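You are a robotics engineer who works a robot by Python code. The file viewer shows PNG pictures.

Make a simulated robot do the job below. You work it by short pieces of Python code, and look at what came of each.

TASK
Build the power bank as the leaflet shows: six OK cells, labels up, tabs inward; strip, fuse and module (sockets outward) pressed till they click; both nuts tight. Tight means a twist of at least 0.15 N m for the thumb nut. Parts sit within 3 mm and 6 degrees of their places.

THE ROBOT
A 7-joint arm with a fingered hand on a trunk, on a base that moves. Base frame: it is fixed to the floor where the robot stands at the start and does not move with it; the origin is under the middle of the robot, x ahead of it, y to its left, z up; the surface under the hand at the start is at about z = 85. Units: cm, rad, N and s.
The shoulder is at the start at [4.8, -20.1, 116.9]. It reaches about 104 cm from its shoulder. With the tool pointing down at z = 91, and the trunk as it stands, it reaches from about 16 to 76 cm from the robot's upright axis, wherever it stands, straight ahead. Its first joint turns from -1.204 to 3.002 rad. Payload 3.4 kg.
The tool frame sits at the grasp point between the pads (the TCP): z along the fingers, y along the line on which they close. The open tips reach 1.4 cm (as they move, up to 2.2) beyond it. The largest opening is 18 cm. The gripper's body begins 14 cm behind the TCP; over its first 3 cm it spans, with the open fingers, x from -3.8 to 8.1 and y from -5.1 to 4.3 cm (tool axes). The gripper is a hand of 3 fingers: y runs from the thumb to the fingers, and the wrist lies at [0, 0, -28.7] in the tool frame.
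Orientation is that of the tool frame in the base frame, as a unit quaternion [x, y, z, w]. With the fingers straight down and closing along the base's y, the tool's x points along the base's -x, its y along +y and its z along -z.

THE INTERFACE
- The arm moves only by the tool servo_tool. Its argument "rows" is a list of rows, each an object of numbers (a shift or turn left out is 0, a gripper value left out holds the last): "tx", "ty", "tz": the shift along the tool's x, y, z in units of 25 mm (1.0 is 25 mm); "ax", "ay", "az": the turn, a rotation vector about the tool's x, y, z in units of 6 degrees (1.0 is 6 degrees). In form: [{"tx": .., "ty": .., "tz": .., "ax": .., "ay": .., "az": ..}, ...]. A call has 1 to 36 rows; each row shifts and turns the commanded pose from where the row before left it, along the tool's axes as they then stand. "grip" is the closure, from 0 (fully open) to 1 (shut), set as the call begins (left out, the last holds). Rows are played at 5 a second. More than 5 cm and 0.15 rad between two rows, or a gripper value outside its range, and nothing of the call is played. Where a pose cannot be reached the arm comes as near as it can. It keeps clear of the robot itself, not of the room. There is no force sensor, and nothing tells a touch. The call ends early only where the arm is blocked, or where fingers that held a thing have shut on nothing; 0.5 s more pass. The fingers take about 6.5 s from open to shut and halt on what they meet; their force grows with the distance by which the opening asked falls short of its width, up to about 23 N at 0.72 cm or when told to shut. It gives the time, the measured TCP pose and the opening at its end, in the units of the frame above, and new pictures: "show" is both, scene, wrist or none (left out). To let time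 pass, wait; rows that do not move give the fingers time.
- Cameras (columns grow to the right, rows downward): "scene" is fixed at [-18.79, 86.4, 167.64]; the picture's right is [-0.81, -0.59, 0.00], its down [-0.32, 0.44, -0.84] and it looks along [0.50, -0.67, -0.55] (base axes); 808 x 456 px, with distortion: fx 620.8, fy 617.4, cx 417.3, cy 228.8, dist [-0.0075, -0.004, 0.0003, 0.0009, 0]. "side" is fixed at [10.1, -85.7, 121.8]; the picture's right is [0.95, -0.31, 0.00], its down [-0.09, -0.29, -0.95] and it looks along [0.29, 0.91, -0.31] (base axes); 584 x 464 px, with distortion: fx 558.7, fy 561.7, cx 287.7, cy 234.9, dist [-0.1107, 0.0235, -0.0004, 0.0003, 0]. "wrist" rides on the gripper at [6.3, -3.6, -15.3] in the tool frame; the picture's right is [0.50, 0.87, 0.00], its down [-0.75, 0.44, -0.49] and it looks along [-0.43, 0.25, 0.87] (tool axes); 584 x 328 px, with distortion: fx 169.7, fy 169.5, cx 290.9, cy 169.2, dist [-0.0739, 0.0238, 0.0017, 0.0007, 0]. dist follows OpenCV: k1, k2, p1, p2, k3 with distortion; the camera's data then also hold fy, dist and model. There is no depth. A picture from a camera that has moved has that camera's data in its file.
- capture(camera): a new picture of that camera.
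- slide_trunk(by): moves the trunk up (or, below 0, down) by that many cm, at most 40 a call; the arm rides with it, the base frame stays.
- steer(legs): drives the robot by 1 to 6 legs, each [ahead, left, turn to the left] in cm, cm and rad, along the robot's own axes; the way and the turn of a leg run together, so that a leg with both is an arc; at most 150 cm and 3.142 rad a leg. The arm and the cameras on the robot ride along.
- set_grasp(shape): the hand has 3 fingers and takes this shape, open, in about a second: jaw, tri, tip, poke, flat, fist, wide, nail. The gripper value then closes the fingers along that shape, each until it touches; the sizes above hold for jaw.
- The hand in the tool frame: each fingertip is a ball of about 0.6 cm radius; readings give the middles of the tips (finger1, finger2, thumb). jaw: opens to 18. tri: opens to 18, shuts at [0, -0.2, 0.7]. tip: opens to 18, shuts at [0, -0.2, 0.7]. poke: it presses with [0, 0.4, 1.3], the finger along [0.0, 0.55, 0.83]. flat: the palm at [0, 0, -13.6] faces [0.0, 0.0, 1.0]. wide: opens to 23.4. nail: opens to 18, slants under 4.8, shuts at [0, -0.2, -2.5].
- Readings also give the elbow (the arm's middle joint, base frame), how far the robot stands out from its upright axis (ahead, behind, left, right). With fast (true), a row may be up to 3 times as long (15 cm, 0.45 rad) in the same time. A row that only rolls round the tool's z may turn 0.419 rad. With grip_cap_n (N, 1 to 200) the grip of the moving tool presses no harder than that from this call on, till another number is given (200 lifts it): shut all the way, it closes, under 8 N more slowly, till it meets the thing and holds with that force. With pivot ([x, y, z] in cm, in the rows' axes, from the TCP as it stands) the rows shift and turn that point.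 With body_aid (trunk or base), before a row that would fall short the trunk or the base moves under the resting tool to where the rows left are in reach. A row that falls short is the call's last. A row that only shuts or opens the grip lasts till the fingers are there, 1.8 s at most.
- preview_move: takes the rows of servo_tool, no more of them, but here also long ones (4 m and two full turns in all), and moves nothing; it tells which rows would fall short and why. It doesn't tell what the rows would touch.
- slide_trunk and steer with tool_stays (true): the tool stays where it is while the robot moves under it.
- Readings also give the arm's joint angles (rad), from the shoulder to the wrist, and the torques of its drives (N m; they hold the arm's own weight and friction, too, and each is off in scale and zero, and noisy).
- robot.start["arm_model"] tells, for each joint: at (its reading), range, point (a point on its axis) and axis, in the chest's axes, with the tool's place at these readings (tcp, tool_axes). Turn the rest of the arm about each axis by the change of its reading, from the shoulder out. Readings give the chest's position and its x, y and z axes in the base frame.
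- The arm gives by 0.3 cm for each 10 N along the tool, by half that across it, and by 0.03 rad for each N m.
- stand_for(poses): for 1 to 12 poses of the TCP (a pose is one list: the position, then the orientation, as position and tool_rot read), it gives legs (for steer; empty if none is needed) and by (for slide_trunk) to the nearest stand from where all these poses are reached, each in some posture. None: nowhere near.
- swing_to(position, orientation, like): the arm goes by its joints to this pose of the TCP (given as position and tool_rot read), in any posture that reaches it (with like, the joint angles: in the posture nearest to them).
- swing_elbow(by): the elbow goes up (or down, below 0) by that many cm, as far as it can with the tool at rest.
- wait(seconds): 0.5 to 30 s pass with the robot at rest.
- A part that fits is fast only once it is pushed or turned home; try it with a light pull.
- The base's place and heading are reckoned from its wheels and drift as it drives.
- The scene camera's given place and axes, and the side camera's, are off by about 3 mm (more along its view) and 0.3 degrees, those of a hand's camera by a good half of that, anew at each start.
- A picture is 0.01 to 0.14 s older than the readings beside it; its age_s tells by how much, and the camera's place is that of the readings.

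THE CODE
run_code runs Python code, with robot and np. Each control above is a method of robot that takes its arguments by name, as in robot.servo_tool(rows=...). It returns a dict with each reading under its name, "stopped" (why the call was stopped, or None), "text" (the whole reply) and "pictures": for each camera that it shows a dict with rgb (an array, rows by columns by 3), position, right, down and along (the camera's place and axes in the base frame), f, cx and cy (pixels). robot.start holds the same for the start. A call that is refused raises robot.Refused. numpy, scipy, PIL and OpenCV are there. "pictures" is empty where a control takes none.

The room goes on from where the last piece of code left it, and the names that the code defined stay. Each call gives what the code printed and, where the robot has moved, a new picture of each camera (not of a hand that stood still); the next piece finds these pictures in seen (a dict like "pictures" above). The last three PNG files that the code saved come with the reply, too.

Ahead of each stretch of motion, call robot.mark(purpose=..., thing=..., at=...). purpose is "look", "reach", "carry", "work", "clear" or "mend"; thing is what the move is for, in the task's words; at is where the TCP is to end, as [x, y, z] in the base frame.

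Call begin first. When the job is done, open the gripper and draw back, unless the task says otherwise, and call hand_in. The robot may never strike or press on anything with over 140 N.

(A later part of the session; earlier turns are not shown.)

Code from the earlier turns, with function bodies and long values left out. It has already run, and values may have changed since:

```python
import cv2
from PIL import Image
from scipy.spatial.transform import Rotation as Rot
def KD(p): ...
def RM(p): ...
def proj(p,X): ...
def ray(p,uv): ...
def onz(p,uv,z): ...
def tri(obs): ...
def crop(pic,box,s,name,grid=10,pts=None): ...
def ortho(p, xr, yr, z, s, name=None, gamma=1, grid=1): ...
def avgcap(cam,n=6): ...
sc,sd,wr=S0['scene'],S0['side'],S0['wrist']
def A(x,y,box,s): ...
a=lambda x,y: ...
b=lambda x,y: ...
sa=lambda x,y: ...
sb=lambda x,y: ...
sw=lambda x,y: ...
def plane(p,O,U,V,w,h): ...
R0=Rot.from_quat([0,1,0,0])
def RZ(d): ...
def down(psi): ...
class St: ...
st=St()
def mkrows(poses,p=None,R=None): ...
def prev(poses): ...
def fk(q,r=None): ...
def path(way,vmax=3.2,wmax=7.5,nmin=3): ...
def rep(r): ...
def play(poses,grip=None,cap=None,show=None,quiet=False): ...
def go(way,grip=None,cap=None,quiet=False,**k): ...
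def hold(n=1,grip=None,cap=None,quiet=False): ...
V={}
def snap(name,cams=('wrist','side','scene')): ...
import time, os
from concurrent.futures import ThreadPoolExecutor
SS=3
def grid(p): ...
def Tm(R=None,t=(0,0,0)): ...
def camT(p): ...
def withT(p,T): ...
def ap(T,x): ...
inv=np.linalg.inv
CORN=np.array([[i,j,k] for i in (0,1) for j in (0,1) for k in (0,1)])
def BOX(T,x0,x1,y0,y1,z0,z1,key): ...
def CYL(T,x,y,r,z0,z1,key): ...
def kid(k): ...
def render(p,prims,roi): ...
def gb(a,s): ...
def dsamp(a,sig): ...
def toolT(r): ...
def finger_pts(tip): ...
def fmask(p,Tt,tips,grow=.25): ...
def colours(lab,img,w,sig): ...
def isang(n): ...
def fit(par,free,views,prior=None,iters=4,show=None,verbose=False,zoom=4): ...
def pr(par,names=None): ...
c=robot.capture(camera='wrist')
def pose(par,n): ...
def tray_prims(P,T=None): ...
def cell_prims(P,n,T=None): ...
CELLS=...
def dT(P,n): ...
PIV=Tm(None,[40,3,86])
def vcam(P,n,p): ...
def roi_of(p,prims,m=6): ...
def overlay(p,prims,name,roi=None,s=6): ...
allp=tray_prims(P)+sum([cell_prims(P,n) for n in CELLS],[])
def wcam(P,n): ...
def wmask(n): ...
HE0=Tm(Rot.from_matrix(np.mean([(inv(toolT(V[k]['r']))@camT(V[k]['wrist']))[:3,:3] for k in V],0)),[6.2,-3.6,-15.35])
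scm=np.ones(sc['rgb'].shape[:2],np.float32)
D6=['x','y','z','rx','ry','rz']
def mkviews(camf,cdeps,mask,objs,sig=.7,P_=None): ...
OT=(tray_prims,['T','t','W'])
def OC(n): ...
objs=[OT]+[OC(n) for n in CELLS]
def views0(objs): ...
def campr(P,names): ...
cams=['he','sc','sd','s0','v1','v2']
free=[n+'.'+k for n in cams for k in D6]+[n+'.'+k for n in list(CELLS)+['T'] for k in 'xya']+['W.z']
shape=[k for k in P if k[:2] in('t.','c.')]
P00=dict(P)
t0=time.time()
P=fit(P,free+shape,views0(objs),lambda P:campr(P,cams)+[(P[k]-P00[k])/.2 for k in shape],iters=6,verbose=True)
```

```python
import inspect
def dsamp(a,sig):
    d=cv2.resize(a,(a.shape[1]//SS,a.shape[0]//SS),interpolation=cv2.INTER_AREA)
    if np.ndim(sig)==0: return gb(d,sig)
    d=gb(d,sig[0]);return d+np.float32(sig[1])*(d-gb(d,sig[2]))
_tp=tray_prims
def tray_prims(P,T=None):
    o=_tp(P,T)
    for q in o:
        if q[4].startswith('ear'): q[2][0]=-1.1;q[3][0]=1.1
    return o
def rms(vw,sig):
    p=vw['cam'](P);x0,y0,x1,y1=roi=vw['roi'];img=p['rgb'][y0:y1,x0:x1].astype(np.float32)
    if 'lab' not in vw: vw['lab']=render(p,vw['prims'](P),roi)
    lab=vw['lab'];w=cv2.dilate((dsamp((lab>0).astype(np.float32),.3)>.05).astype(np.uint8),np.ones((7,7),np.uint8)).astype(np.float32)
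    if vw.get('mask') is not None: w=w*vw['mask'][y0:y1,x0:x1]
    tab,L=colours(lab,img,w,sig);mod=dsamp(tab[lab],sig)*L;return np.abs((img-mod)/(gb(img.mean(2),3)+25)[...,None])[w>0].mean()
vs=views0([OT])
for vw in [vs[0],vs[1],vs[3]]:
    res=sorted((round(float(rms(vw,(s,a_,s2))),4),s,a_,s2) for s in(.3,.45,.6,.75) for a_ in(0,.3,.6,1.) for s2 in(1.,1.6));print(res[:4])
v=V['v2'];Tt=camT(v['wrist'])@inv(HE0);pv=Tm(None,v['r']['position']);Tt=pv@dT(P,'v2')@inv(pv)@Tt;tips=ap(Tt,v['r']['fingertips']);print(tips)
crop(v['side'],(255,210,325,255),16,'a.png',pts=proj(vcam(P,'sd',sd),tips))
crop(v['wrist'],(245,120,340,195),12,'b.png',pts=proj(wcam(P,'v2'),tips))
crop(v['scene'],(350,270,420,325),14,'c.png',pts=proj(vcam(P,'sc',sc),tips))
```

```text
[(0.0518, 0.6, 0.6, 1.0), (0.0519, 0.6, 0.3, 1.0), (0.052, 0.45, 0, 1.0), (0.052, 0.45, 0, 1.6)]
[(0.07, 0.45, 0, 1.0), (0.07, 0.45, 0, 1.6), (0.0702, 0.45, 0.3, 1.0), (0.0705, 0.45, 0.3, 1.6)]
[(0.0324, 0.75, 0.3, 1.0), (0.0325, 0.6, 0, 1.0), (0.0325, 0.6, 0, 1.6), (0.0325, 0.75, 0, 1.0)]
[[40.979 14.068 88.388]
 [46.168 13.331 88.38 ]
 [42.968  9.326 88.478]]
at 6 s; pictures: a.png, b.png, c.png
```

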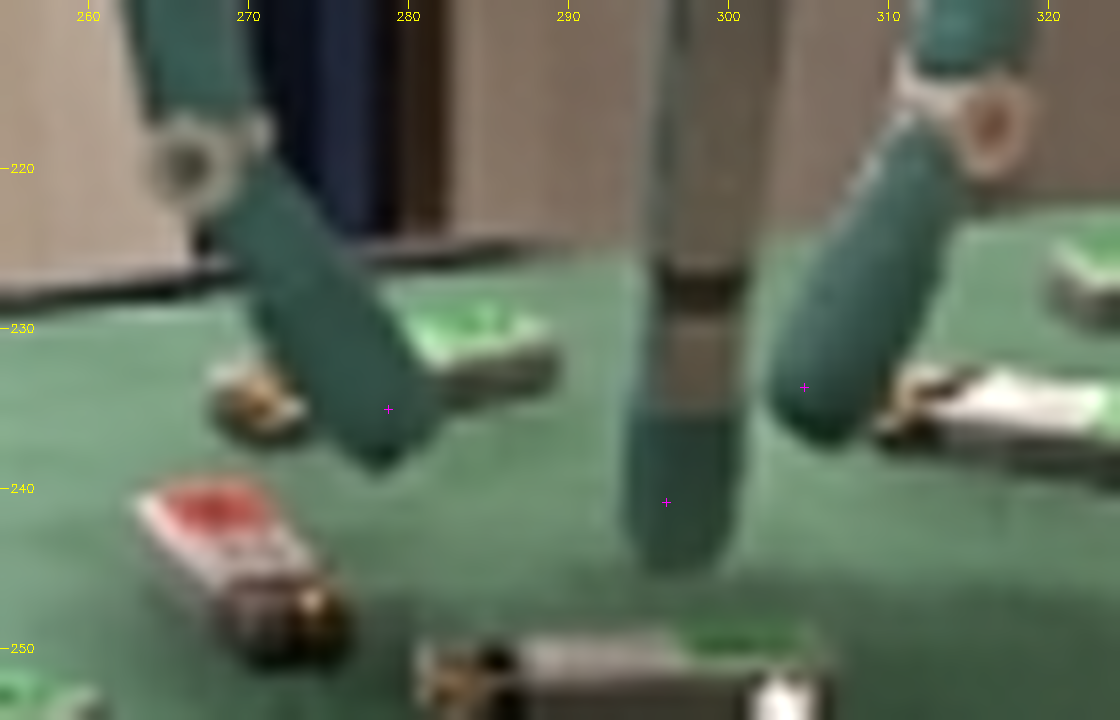

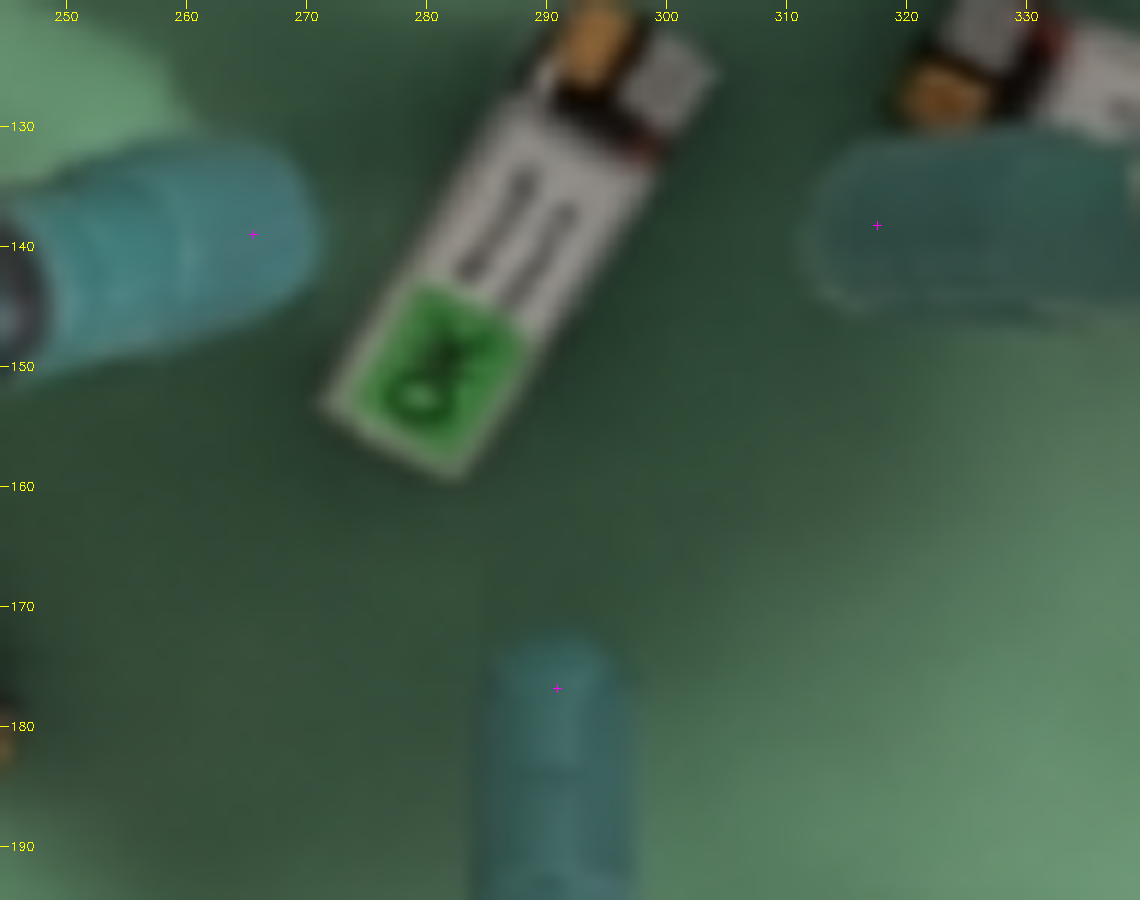

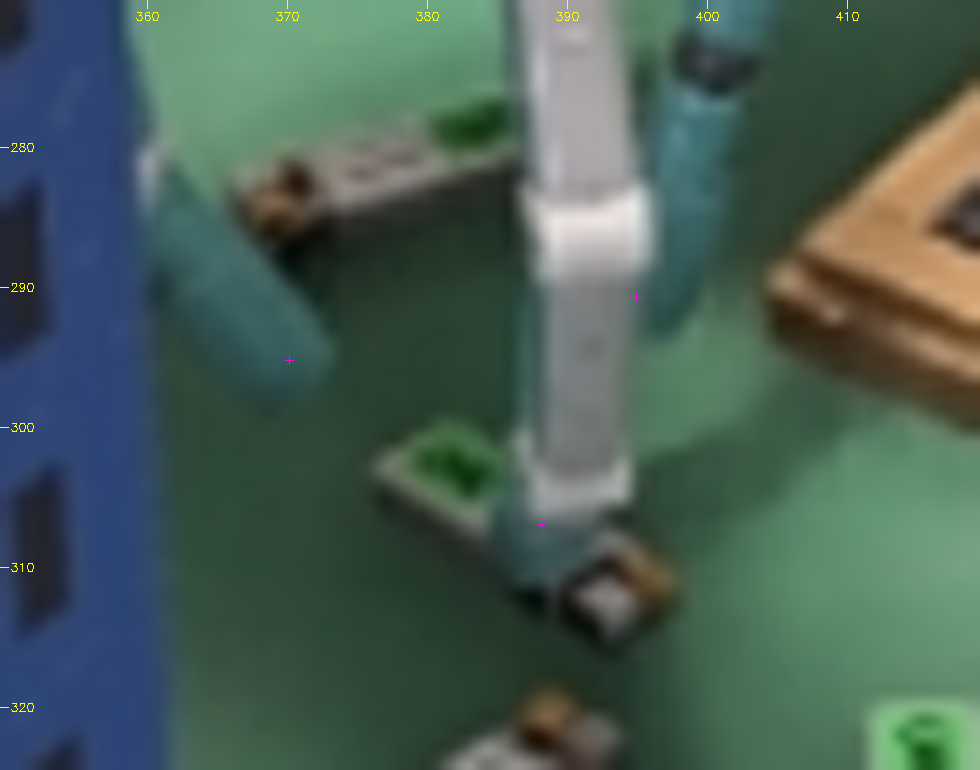

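```python
HE=HE0@dT(P,'he')
def G(w): return 1-w/18.
off=Tt[:3,3]-st.p;print('offset',off)
def cell_tcp(n,psi,dz=0): return np.array([P[n+'.x'],P[n+'.y'],P['W.z']+1.55+dz])+down(psi).apply([0,.46,0])
tgt=cell_tcp('B',-9);print(tgt)
robot.mark(purpose='reach',thing='first OK cell',at=tgt.tolist())
r=go([(tgt-off+[0,0,1.2],down(-9)),(tgt-off,down(-9))],grip=G(3.7),vmax=.9)
r=hold(1,grip=1,cap=6)
v=snap('g1')
def look3(v,name='a.png',X=None,hw=(60,50),s=6):
    X=np.array(v['r']['position'])+[0,0,-1] if X is None else np.array(X);ims=[]
    for c,pp,h_,s_ in [('wrist',v['wrist'],hw,s),('side',vcam(P,'sd',v['side']),(hw[0]//2,hw[1]//2),2*s),('scene',vcam(P,'sc',v['scene']),(hw[0]//2,hw[1]//2),2*s)]:
        u=proj(pp,X);im=cv2.getRectSubPix(np.ascontiguousarray(pp['rgb']),(2*h_[0],2*h_[1]),(round(u[0])+.5,round(u[1])+.5))
        ims.append(cv2.resize(im,(2*hw[0]*s,2*hw[1]*s),interpolation=cv2.INTER_CUBIC))
    ims.append((255*(ims[0]/255.)**.5).astype(np.uint8))
    Image.fromarray(np.vstack([np.hstack([ims[0],ims[3]]),np.hstack(ims[1:3])])).save(name)
look3(v)
```

```text
offset [-0.089  0.035  0.202]
[43.357 12.105 86.475]
t 7.3 pos [43.45, 12.02, 86.39] err [ 0.004 -0.05   0.118] rot err [-0.009 -0.114  0.167] w 3.75 stop None
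   tips [[2.06, 1.17, 0.75], [-2.08, 1.16, 0.79], [-0.02, -2.49, 0.6]] q [2.218, -0.012, -2.257, 1.689, -0.969, 0.925, 3.019] tau [19.79, 4.72, 6.86, -3.72, 0.57, -0.25, -0.01]
t 9.3 pos [43.44, 12.02, 86.35] err [-0.006 -0.05   0.078] rot err [ 0.105 -0.123  0.167] w 2.2 stop None
   tips [[0.91, 0.69, 0.55], [-0.74, 0.69, 0.51], [0.03, -1.76, 0.63]] q [2.218, -0.012, -2.257, 1.689, -0.969, 0.923, 3.019] tau [19.85, 5.0, 7.28, -4.15, 0.7, -0.05, -0.05]
at 9 s; pictures: scene, wrist, side, a.png
```

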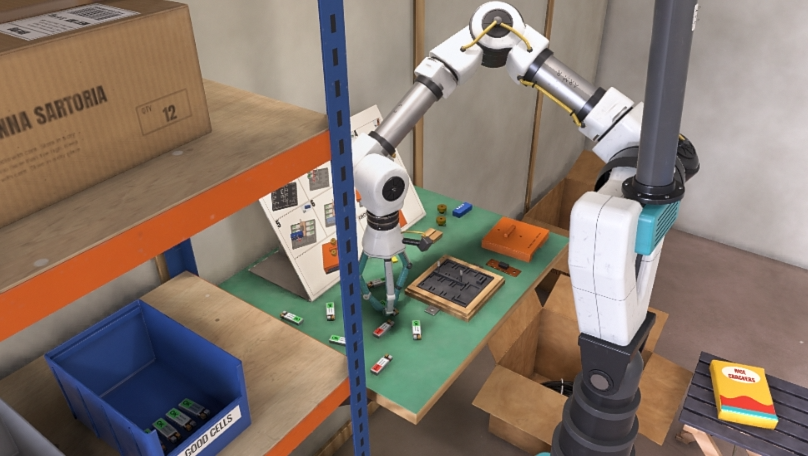

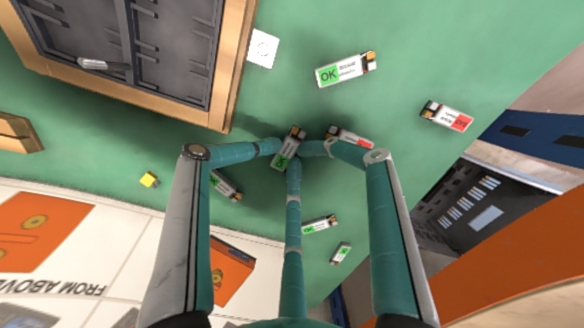

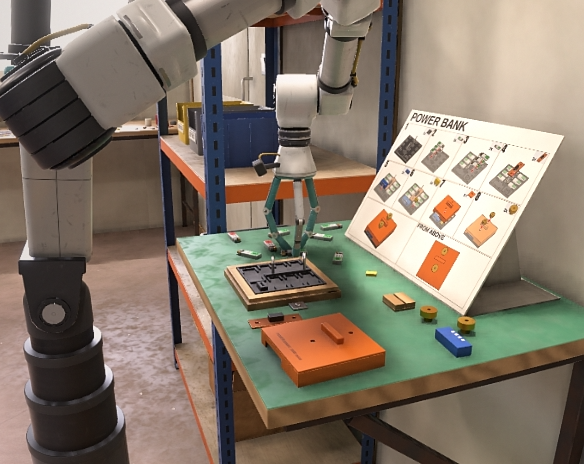

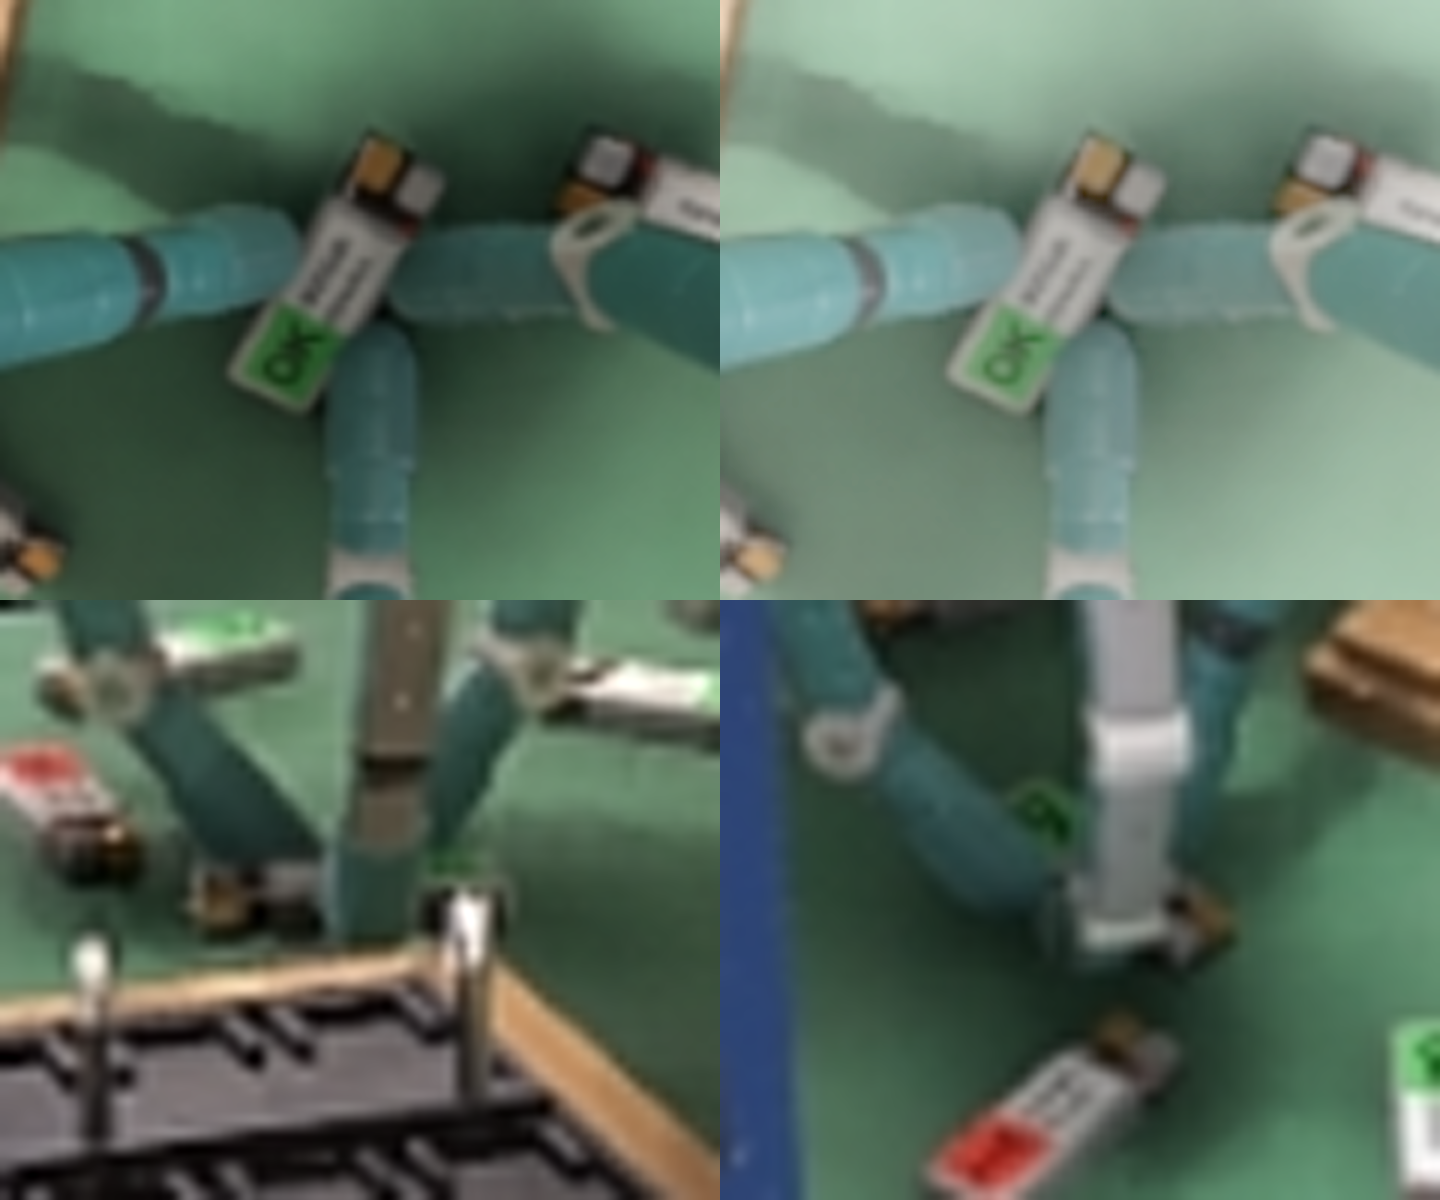

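```python
OT=(tray_prims,['T','t','W'])
TT=pose(P,'T');TA=P['T.a']
def tw(x,y,z): return ap(TT,[x,y,z])
SIGW=(.75,.3,1.);SIGC=(.6,.5,1.);SIGD=.45
def vtool(n):
    v=V[n];pv=Tm(None,v['r']['position']);return pv@dT(P,n)@inv(pv)@camT(v['wrist'])@inv(HE0)
def pmask(p,prims,grow=3):
    h,w=p['rgb'].shape[:2];m=np.ones((h,w),np.float32)
    if not prims: return m
    x0,y0,x1,y1=roi=roi_of(p,prims)
    if x1-x0>2 and y1-y0>2: m[y0:y1,x0:x1]=dsamp((render(p,prims,roi)>0).astype(np.float32),.3)<.05
    return cv2.erode(m,np.ones((2*grow+1,2*grow+1),np.uint8))
def localize(n,objs,hide=(),iters=3,show=None):
    global P
    for k in D6: P.setdefault(n+'.'+k,0.)
    m=wmask(n)*pmask(wcam(P,n),list(hide),4)
    P=fit(P,[n+'.'+k for k in D6],mkviews(lambda P:wcam(P,n),[n],m,objs,SIGW),lambda P:[P[n+'.'+k]/(.15,.2)[i//3] for i,k in enumerate(D6)],iters=iters,show=show)
    pr(P);T=vtool(n);print('tool',T[:3,3],'minus cmd',T[:3,3]-V[n]['cmd'][0]);return T
def views3(n,objs,use='wdc',grow=.1):
    v=V[n];T=vtool(n);tips=v['r']['fingertips'];vs=[]
    if 'w' in use: vs+=mkviews(lambda P:wcam(P,n),[n],fmask(wcam(P,n),T,tips,grow),objs,SIGW)
    if 'd' in use: vs+=mkviews(lambda P:vcam(P,'sd',v['side']),['sd'],fmask(vcam(P,'sd',v['side']),T,tips,grow),objs,SIGD)
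    if 'c' in use: vs+=mkviews(lambda P:vcam(P,'sc',v['scene']),['sc'],scm*fmask(vcam(P,'sc',v['scene']),T,tips,grow),objs,SIGC)
    return vs
def setpose(n,T):
    R=Rot.from_matrix(T[:3,:3]);q=R.as_quat();a_=np.degrees(2*np.arctan2(q[2],q[3]));rv=np.degrees((RZ(-a_)*R).as_rotvec())
    P.update({n+'.x':T[0,3],n+'.y':T[1,3],n+'.z':T[2,3],n+'.a':a_%360,n+'.rx':rv[0],n+'.ry':rv[1]})
def p6(T):
    R=Rot.from_matrix(T[:3,:3]);return 'xyz %s rot %s'%(T[:3,3],np.round(np.degrees(R.as_rotvec()),1))
def fitpart(n,name,pf,ctx=lambda P:[],sz=.1,st_=4,use='wdc',iters=5,show='b.png',sxy=.5,grow=.1):
    global P
    Q=dict(P);vs=views3(n,[(pf,[name])],use,grow)
    for vw in vs:
        vw['mask']=vw['mask']*(1-pmask(vw['cam'](P),pf(P),4));cx_=ctx(P);vw['prims']=lambda P,cx_=cx_:pf(P)+cx_
    ks=['x','y','z','a','rx','ry']
    P=fit(P,[name+'.'+k for k in ks],vs,lambda P:[(P[name+'.'+k]-Q[name+'.'+k])/s for k,s in zip(ks,[sxy,sxy,sz,8,st_,st_])],iters=iters,show=show,zoom=8);pr(P)
    return pose(P,name)
loose=list('ABCDEFGH');placed=[]
Tg=localize('g1',[OT]+[OC(n) for n in 'ACDH'])
setpose('B',pose(P,'B'));Tc=fitpart('g1','B',OC('B')[0],sz=.2)
inh=inv(Tg)@Tc;print('in hand',p6(inh@Tm(Rot.from_euler('x',180,degrees=True))))
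def pocket(side,k,h=0,dy=0): return TT@Tm(RZ(-90*side),[1.61+2.8*(k-1),side*(2.86+dy),P['t.floor']+h])
def cmd_for(Tpart,inh,n=None):
    T=Tpart@inv(inh);R=Rot.from_matrix(T[:3,:3])*R0.inv();q=R.as_quat();psi=np.degrees(2*np.arctan2(q[2],q[3]))%360
    return Tpart[:3,3]-down(psi).apply(inh[:3,3]),psi
tp,psi=cmd_for(pocket(1,0,1.0,.25),inh);print(tp,psi)
```

```text
g1.x=0.000(0.003)  g1.y=0.017(0.002)  g1.z=0.018(0.005)  g1.rx=-0.073(0.014)  g1.ry=-0.097(0.032)  g1.rz=0.075(0.010)
tool [43.377 12.086 86.346] minus cmd [-0.07   0.016  0.073]
B.x=43.254(0.023)  B.y=11.575(0.019)  B.z=84.842(0.049)  B.a=170.975(0.320)  B.rx=-0.642(1.283)  B.ry=0.854(0.649)
in hand xyz [ 0.045 -0.521  1.505] rot [-0.7 -0.8  0.2]
[34.151  0.798 89.041] 91.43451453853731
at 9 s; pictures: b.png
```

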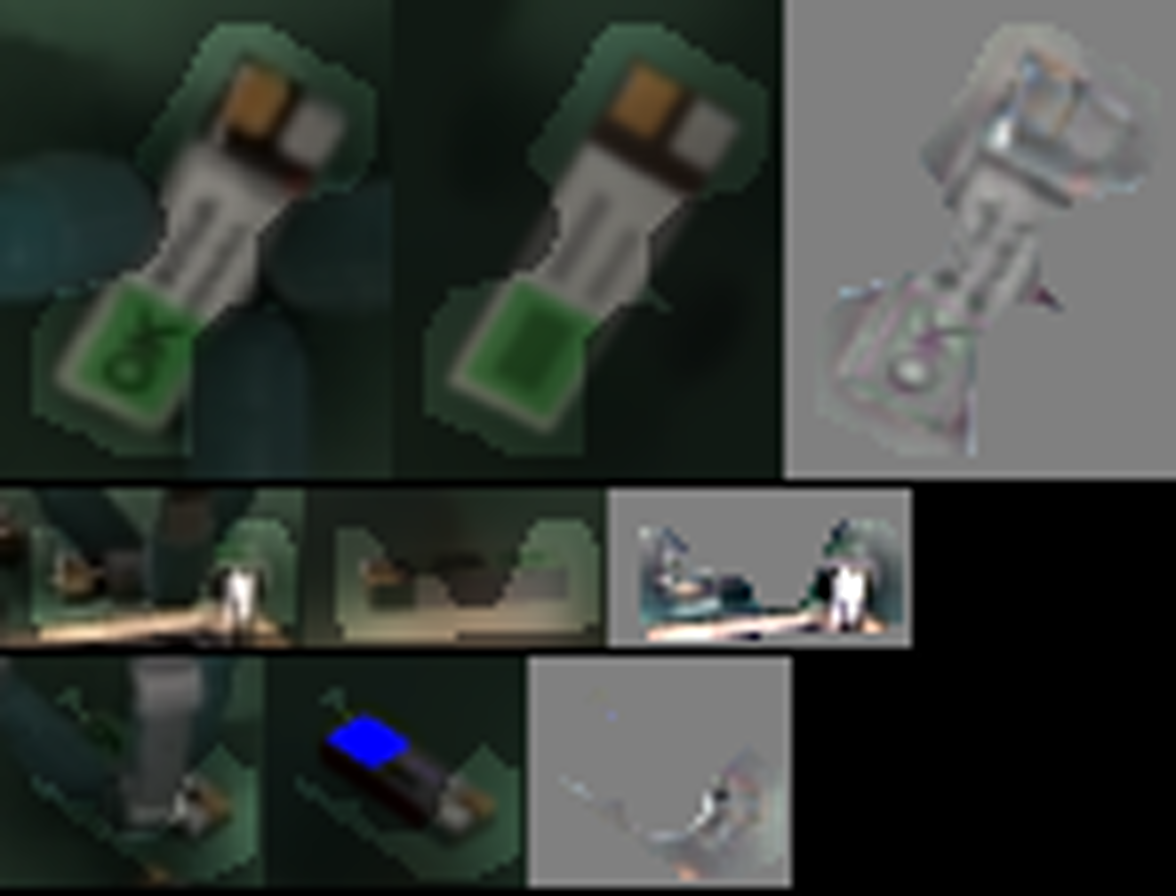

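```python
off=np.array([-.07,.02,.1])
robot.mark(purpose='carry',thing='first OK cell',at=(tp-[0,.25,.9]).tolist())
r=go([(st.p+[0,0,3.6],down(-6)),(tp+[0,0.2,1.2],down(psi)),(tp-off,down(psi))],vmax=1.6)
v=snap('h1');look3(v)
def hover_measure(n,name,inh,pf=None,objs=None,ctx=None,**kw):
    pf=pf or OC(name)[0]
    for k in D6: P.setdefault(n+'.'+k,0.)
    setpose(name,vtool(n)@inh)
    T=localize(n,objs or [(lambda P:tray_prims(P)+sum([cell_prims(P,c) for c in placed],[]),['T'])]+[OC(c) for c in loose if c!=name],pf(P))
    setpose(name,T@inh);Tc=fitpart(n,name,pf,ctx=ctx or (lambda P:tray_prims(P)+sum([cell_prims(P,c) for c in placed],[])),**kw)
    ih=inv(T)@Tc;print('in hand',p6(ih@Tm(Rot.from_euler('x',180,degrees=True))));print('in tray',p6(inv(TT)@Tc));return T,Tc,ih
T,Tc,inh=hover_measure('h1','B',inh)
```

```text
t 13.6 pos [34.18, 0.91, 89.26] err [-0.041  0.132  0.319] rot err [-0.08  -0.082  0.024] w 2.2 stop None
   tips [[0.91, 0.69, 0.55], [-0.74, 0.69, 0.51], [0.03, -1.76, 0.63]] q [2.173, 0.353, -2.049, 2.129, -1.288, 1.1, 1.567] tau [17.65, 1.68, 7.77, -2.45, 0.74, -0.15, -0.02]
h1.x=-0.116(0.004)  h1.y=0.062(0.004)  h1.z=0.102(0.007)  h1.rx=0.189(0.027)  h1.ry=-0.042(0.033)  h1.rz=0.031(0.014)
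tool [34.212  0.884 89.152] minus cmd [-0.009  0.105  0.211]
B.x=34.751(0.019)  B.y=0.836(0.021)  B.z=87.745(0.031)  B.a=271.435(0.408)  B.rx=-1.473(1.194)  B.ry=0.730(0.765)
in hand xyz [ 0.064 -0.533  1.408] rot [-1.6 -0.7  0.1]
in tray xyz [-1.111  3.178  2.821] rot [ -0.6   1.7 -89.8]
at 14 s; pictures: scene, wrist, side, a.png, b.png
```

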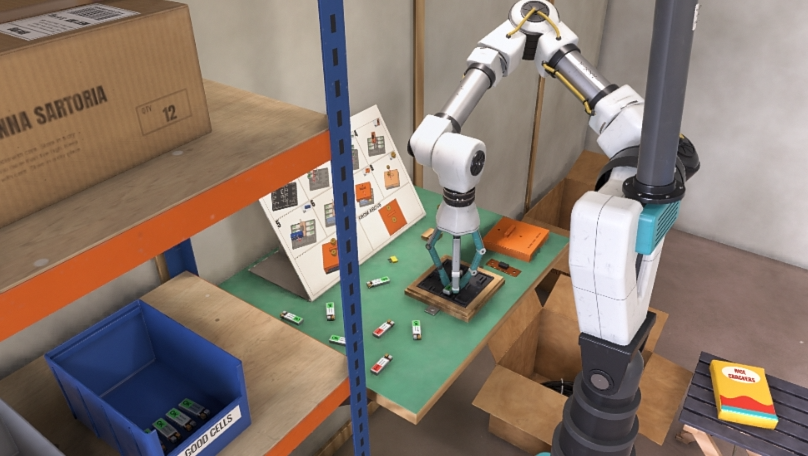

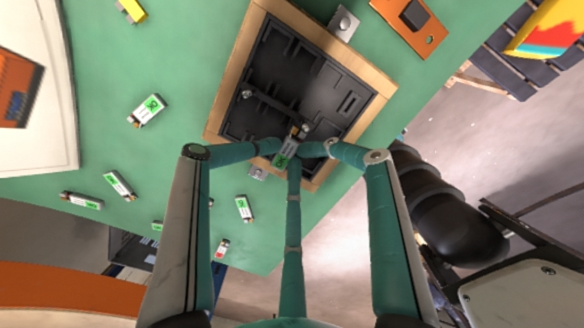

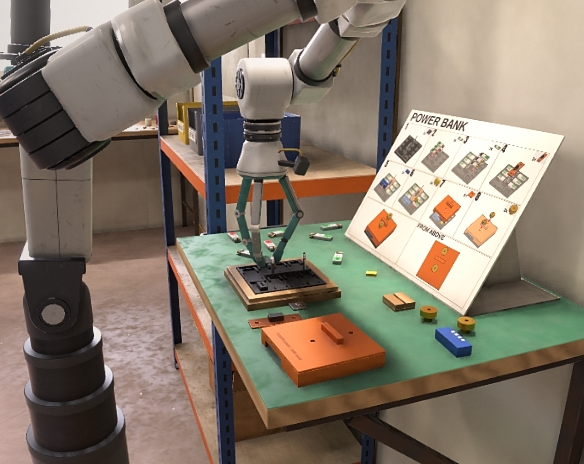

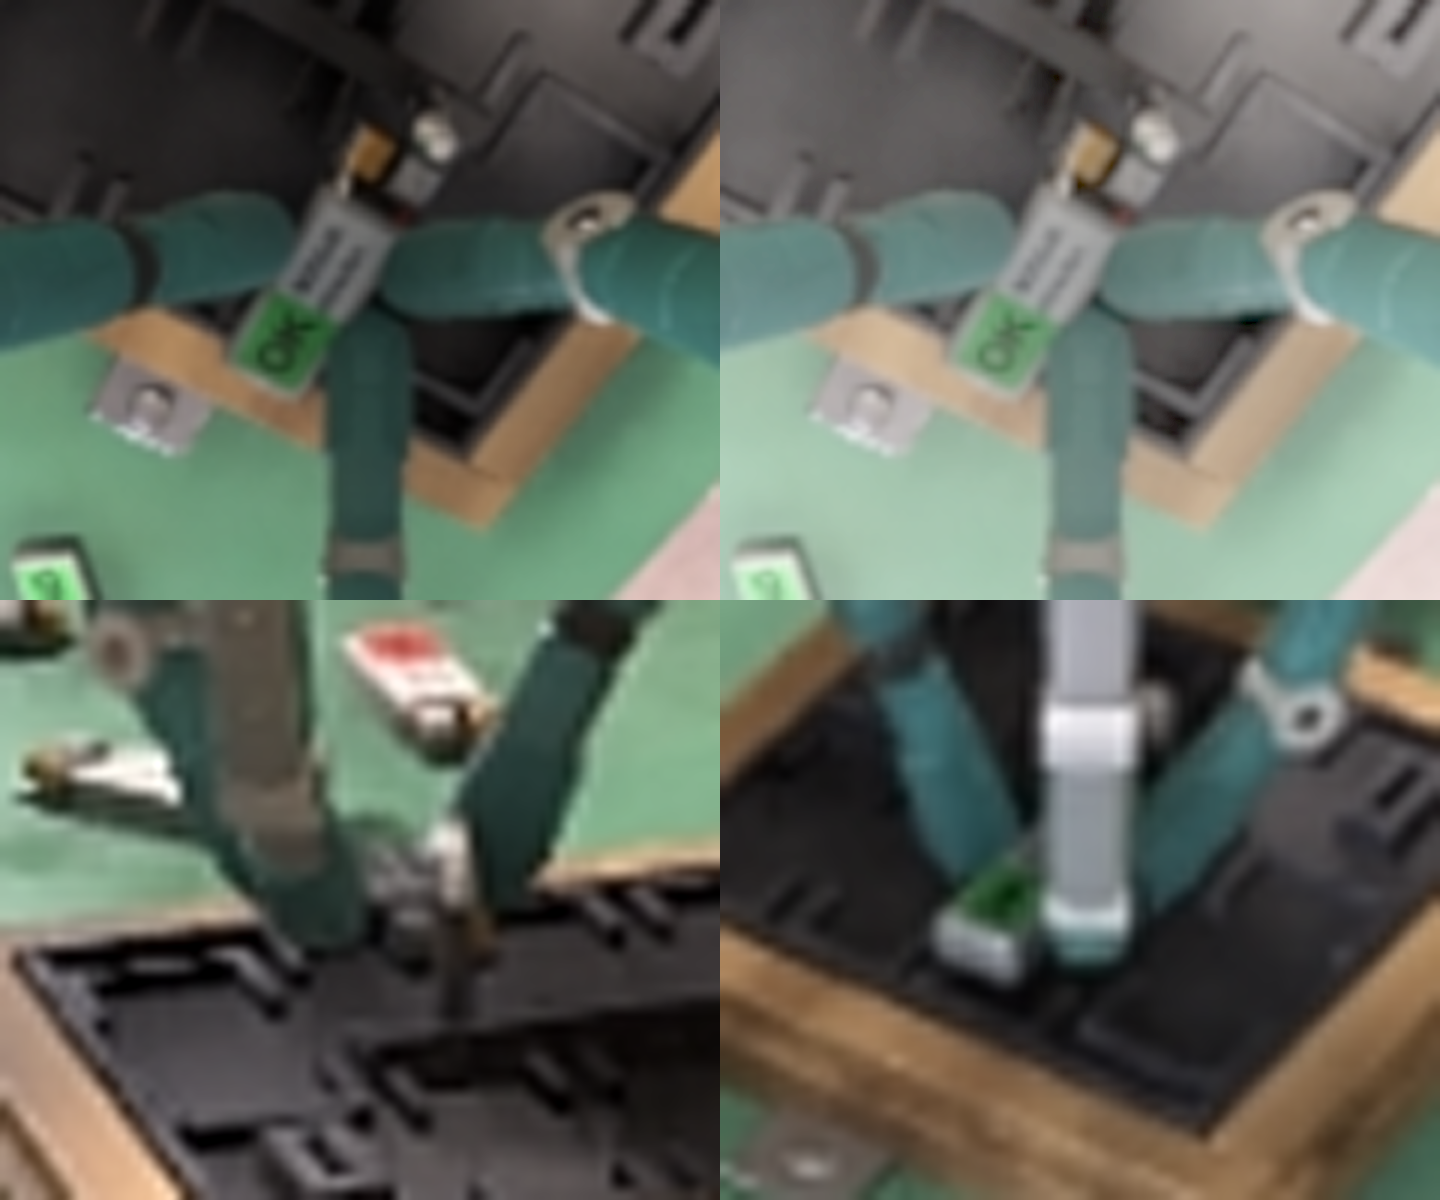

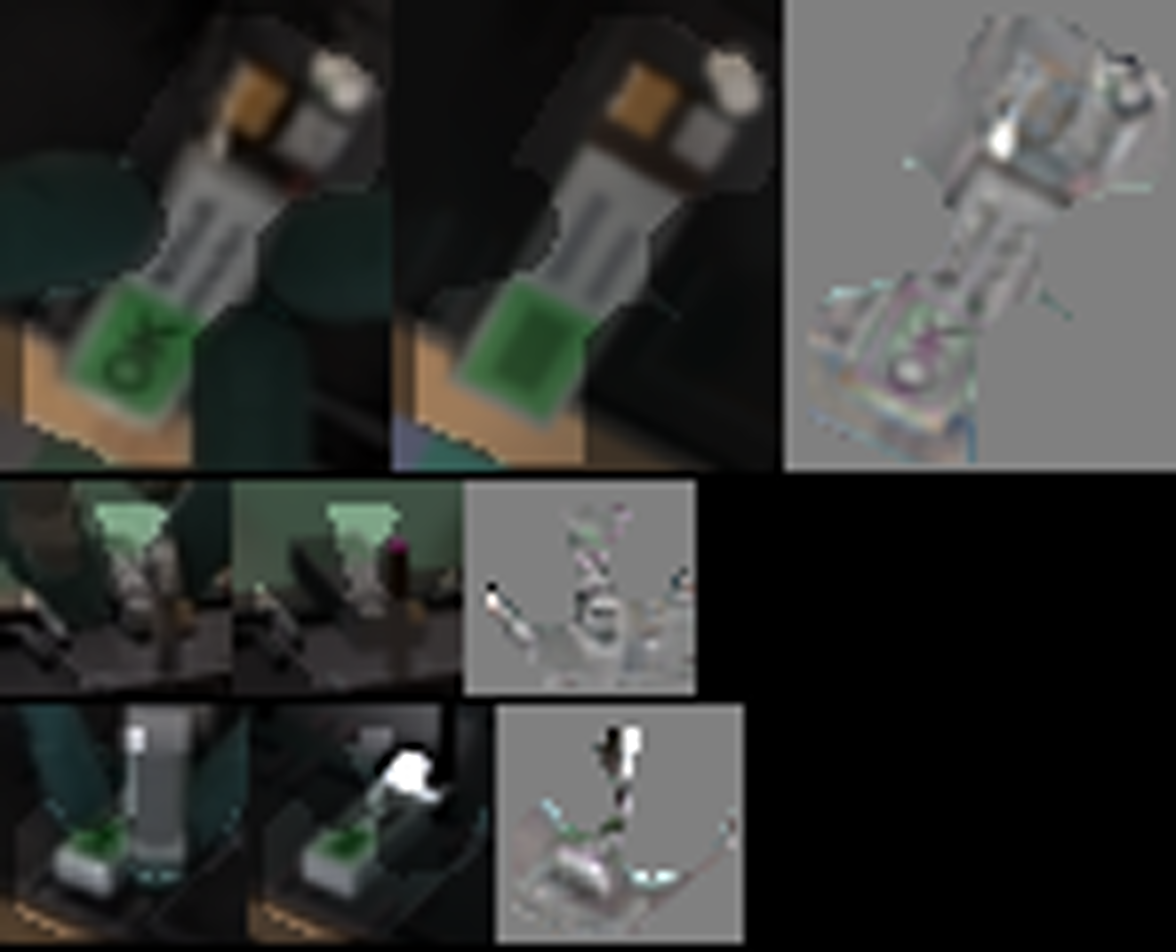

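```python
def psi_now():
    q=(st.R*R0.inv()).as_quat();return np.degrees(2*np.arctan2(q[2],q[3]))%360
def yaw_of(T):
    q=Rot.from_matrix(T[:3,:3]).as_quat();return np.degrees(2*np.arctan2(q[2],q[3]))
def wrap(a): return (a+180)%360-180
def correct(T,Tc,Tt):
    da=wrap(yaw_of(Tt)-yaw_of(Tc));newtool=Tt[:3,3]+RZ(da).apply(T[:3,3]-Tc[:3,3]);d=newtool-T[:3,3];print('correction',d,round(da,2))
    return st.p+d,RZ(da)*st.R
p1,R1=correct(T,Tc,pocket(1,0,.15))
r=play([(np.r_[p1[:2],st.p[2]-.2],R1),(np.r_[p1[:2],st.p[2]-.4],R1),(p1+[0,0,.4],R1),(p1+[0,0,.18],R1),(p1,R1)])
v=snap('p1');look3(v);T,Tc,inh=hover_measure('p1','B',inh)
```

```text
correction [-0.072 -0.318 -1.059] -0.23
t 14.9 pos [34.12, 0.47, 88.2] err [-0.028  0.009  0.318] rot err [-0.08  -0.082  0.172] w 2.18 stop None
   tips [[0.69, 0.74, 0.49], [-0.65, 0.71, 0.5], [0.03, -1.76, 0.63]] q [2.159, 0.354, -2.063, 2.136, -1.312, 1.087, 1.58] tau [17.07, 0.47, 6.94, -2.24, 0.57, -0.06, -0.01]
p1.x=-0.066(0.003)  p1.y=0.101(0.004)  p1.z=0.027(0.006)  p1.rx=0.135(0.024)  p1.ry=0.055(0.032)  p1.rz=-0.024(0.013)
tool [34.121  0.506 88.263] minus cmd [-0.027  0.045  0.381]
B.x=34.644(0.020)  B.y=0.448(0.021)  B.z=86.781(0.033)  B.a=271.394(0.374)  B.rx=-0.112(1.317)  B.ry=-5.753(0.627)
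in hand xyz [ 0.072 -0.518  1.483] rot [-0.2  5.8  0.1]
in tray xyz [-1.226  2.792  1.856] rot [ -4.6  -4.4 -89.7]
at 15 s; pictures: scene, wrist, side, a.png, b.png
```

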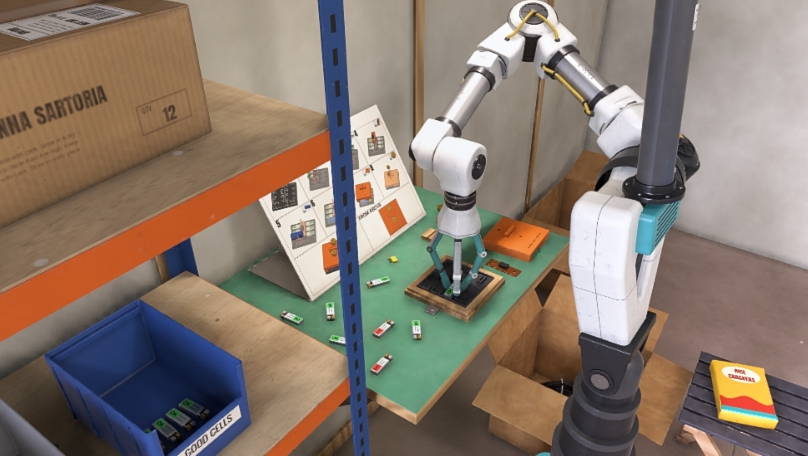

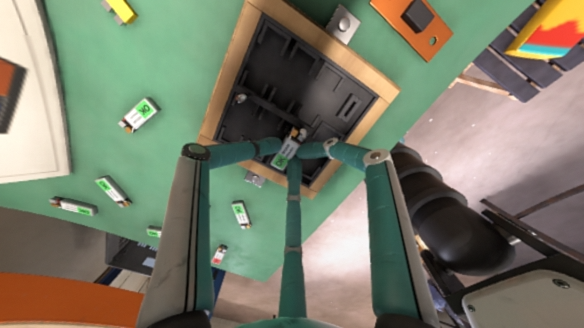

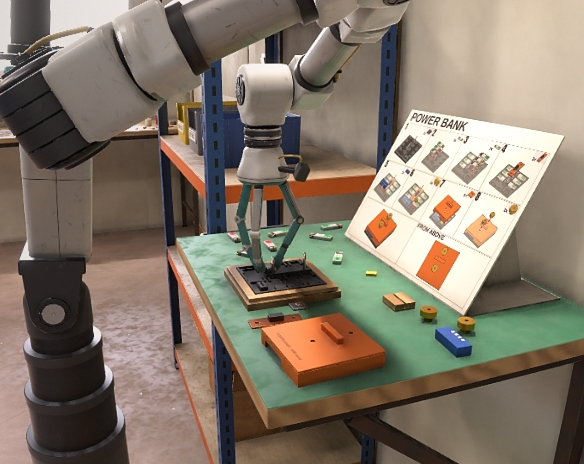

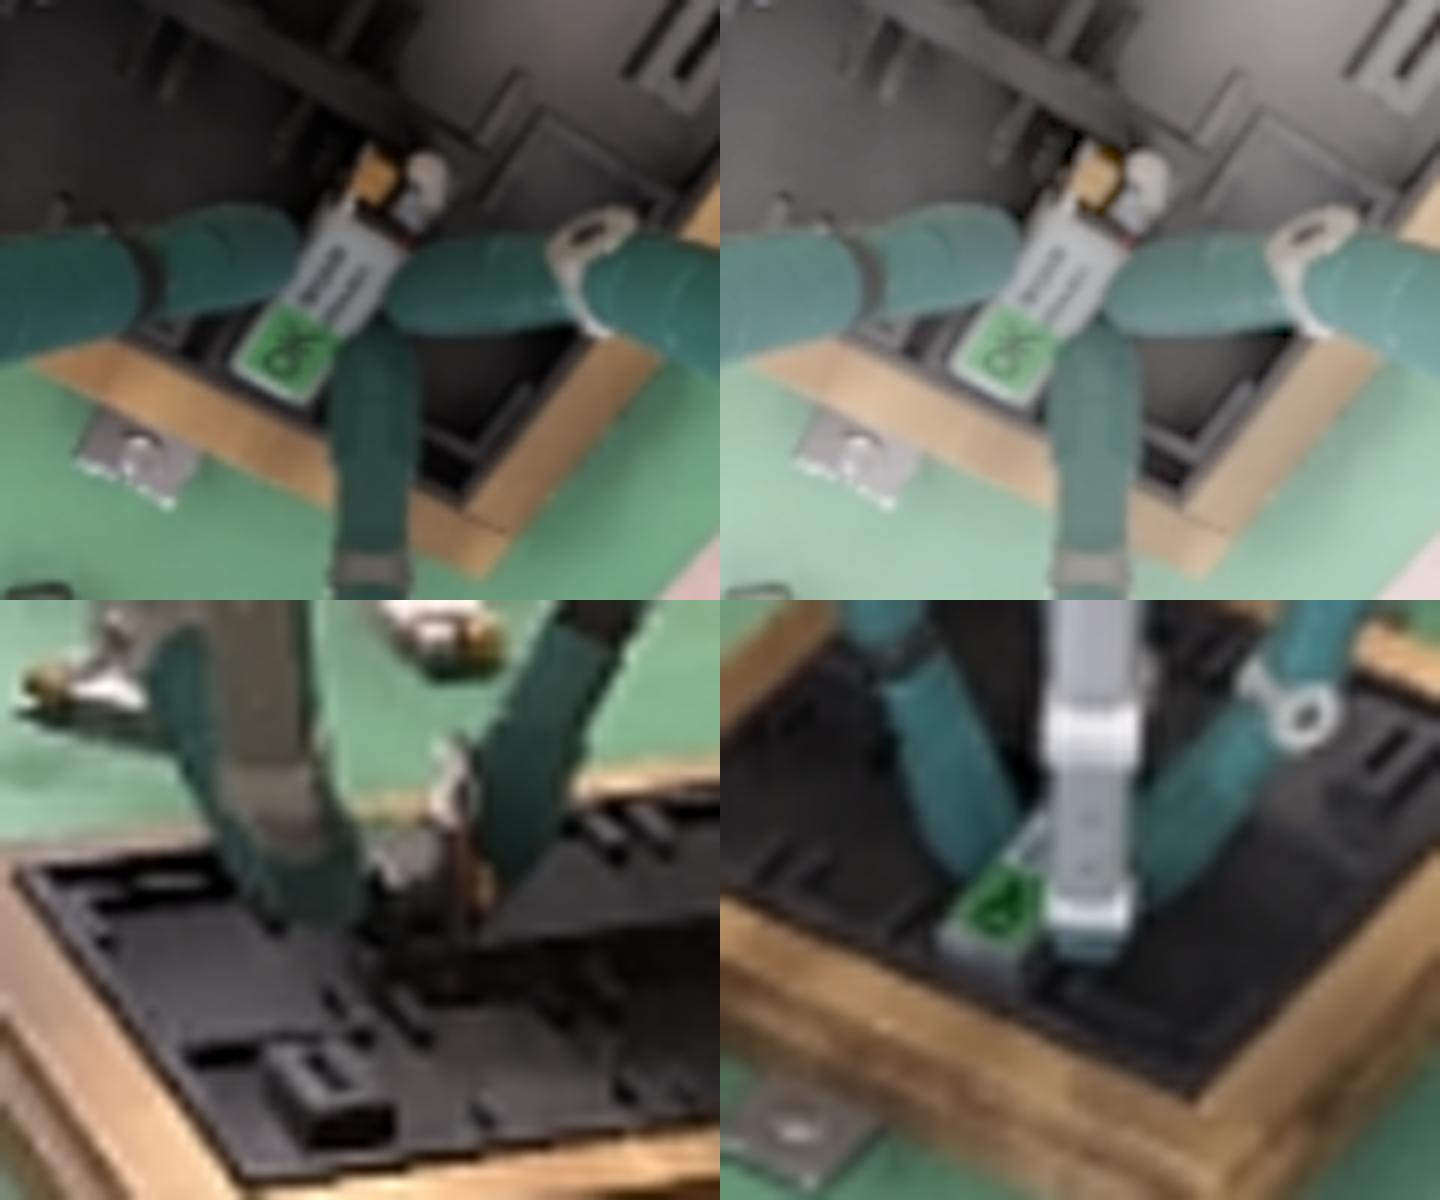

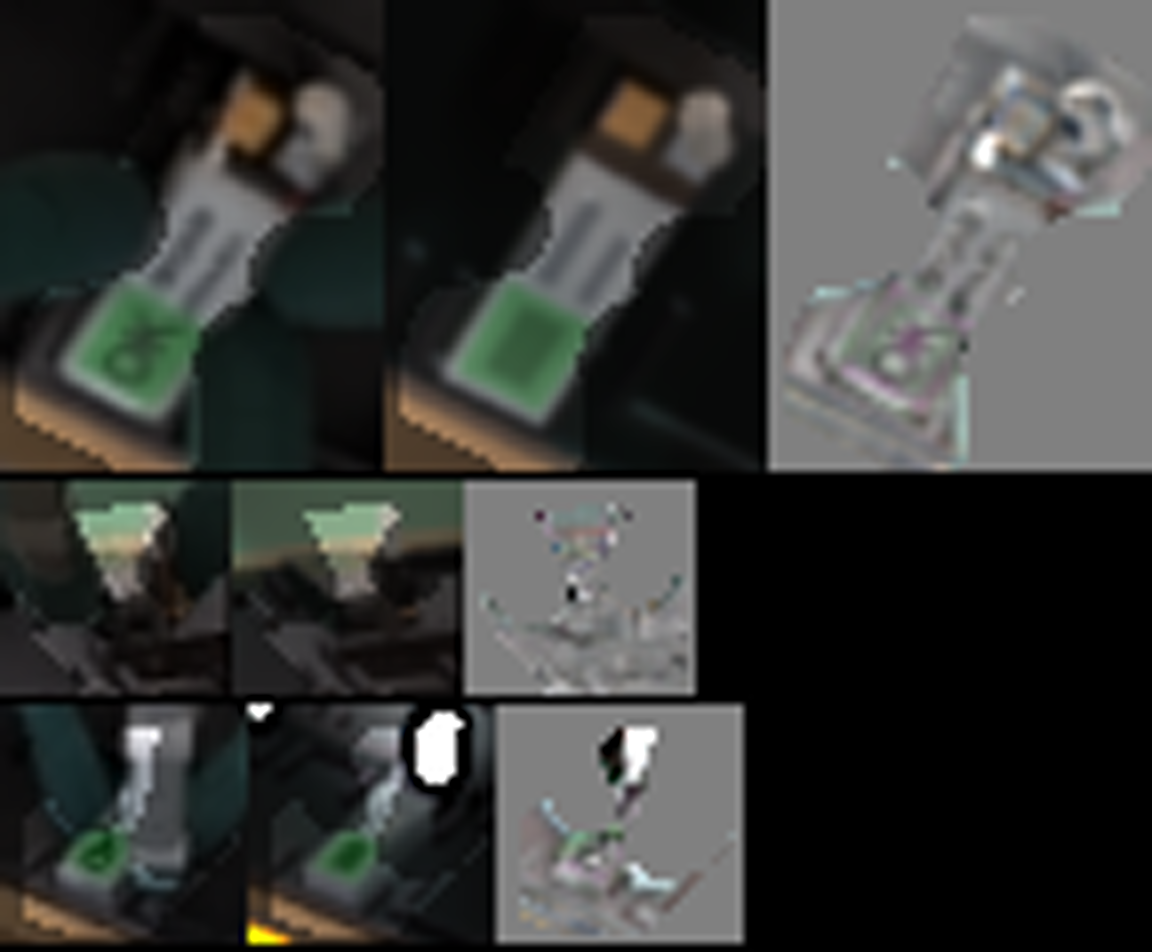

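```python
r=play([(st.p+[.03,.13,0],st.R)])
robot.mark(purpose='clear',thing='first OK cell',at=(st.p+[0,0,4]).tolist())
r=hold(1,grip=G(3.1))
v=snap('r1');look3(v);T,Tc,_=hover_measure('r1','B',inh,sz=.2)
```

```text
t 15.2 pos [34.14, 0.54, 88.3] err [-0.038 -0.051  0.418] rot err [-0.08  -0.082  0.172] w 2.19 stop None
   tips [[0.69, 0.74, 0.49], [-0.65, 0.71, 0.5], [0.03, -1.76, 0.63]] q [2.159, 0.353, -2.063, 2.136, -1.314, 1.087, 1.58] tau [16.56, 0.1, 6.61, -2.18, 0.53, -0.11, -0.03]
t 16.7 pos [34.17, 0.55, 88.28] err [-0.008 -0.041  0.398] rot err [-0.    -0.     0.172] w 2.71 stop None
   tips [[1.04, 0.85, 0.51], [-0.92, 0.92, 0.44], [0.01, -1.99, 0.7]] q [2.157, 0.353, -2.063, 2.135, -1.314, 1.087, 1.578] tau [17.09, 1.05, 7.34, -2.18, 0.67, -0.37, -0.11]
r1.x=-0.010(0.003)  r1.y=-0.025(0.004)  r1.z=0.060(0.006)  r1.rx=0.107(0.023)  r1.ry=0.056(0.028)  r1.rz=0.021(0.013)
tool [34.153  0.606 88.159] minus cmd [-0.026  0.015  0.277]
B.x=34.723(0.017)  B.y=0.540(0.019)  B.z=86.640(0.031)  B.a=271.634(0.317)  B.rx=0.613(1.029)  B.ry=-2.735(0.611)
in hand xyz [ 0.082 -0.568  1.519] rot [ 0.6  2.8 -0.1]
in tray xyz [-1.144  2.883  1.716] rot [ -1.7  -2.6 -89.6]
at 17 s; pictures: scene, wrist, side, a.png, b.png
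```

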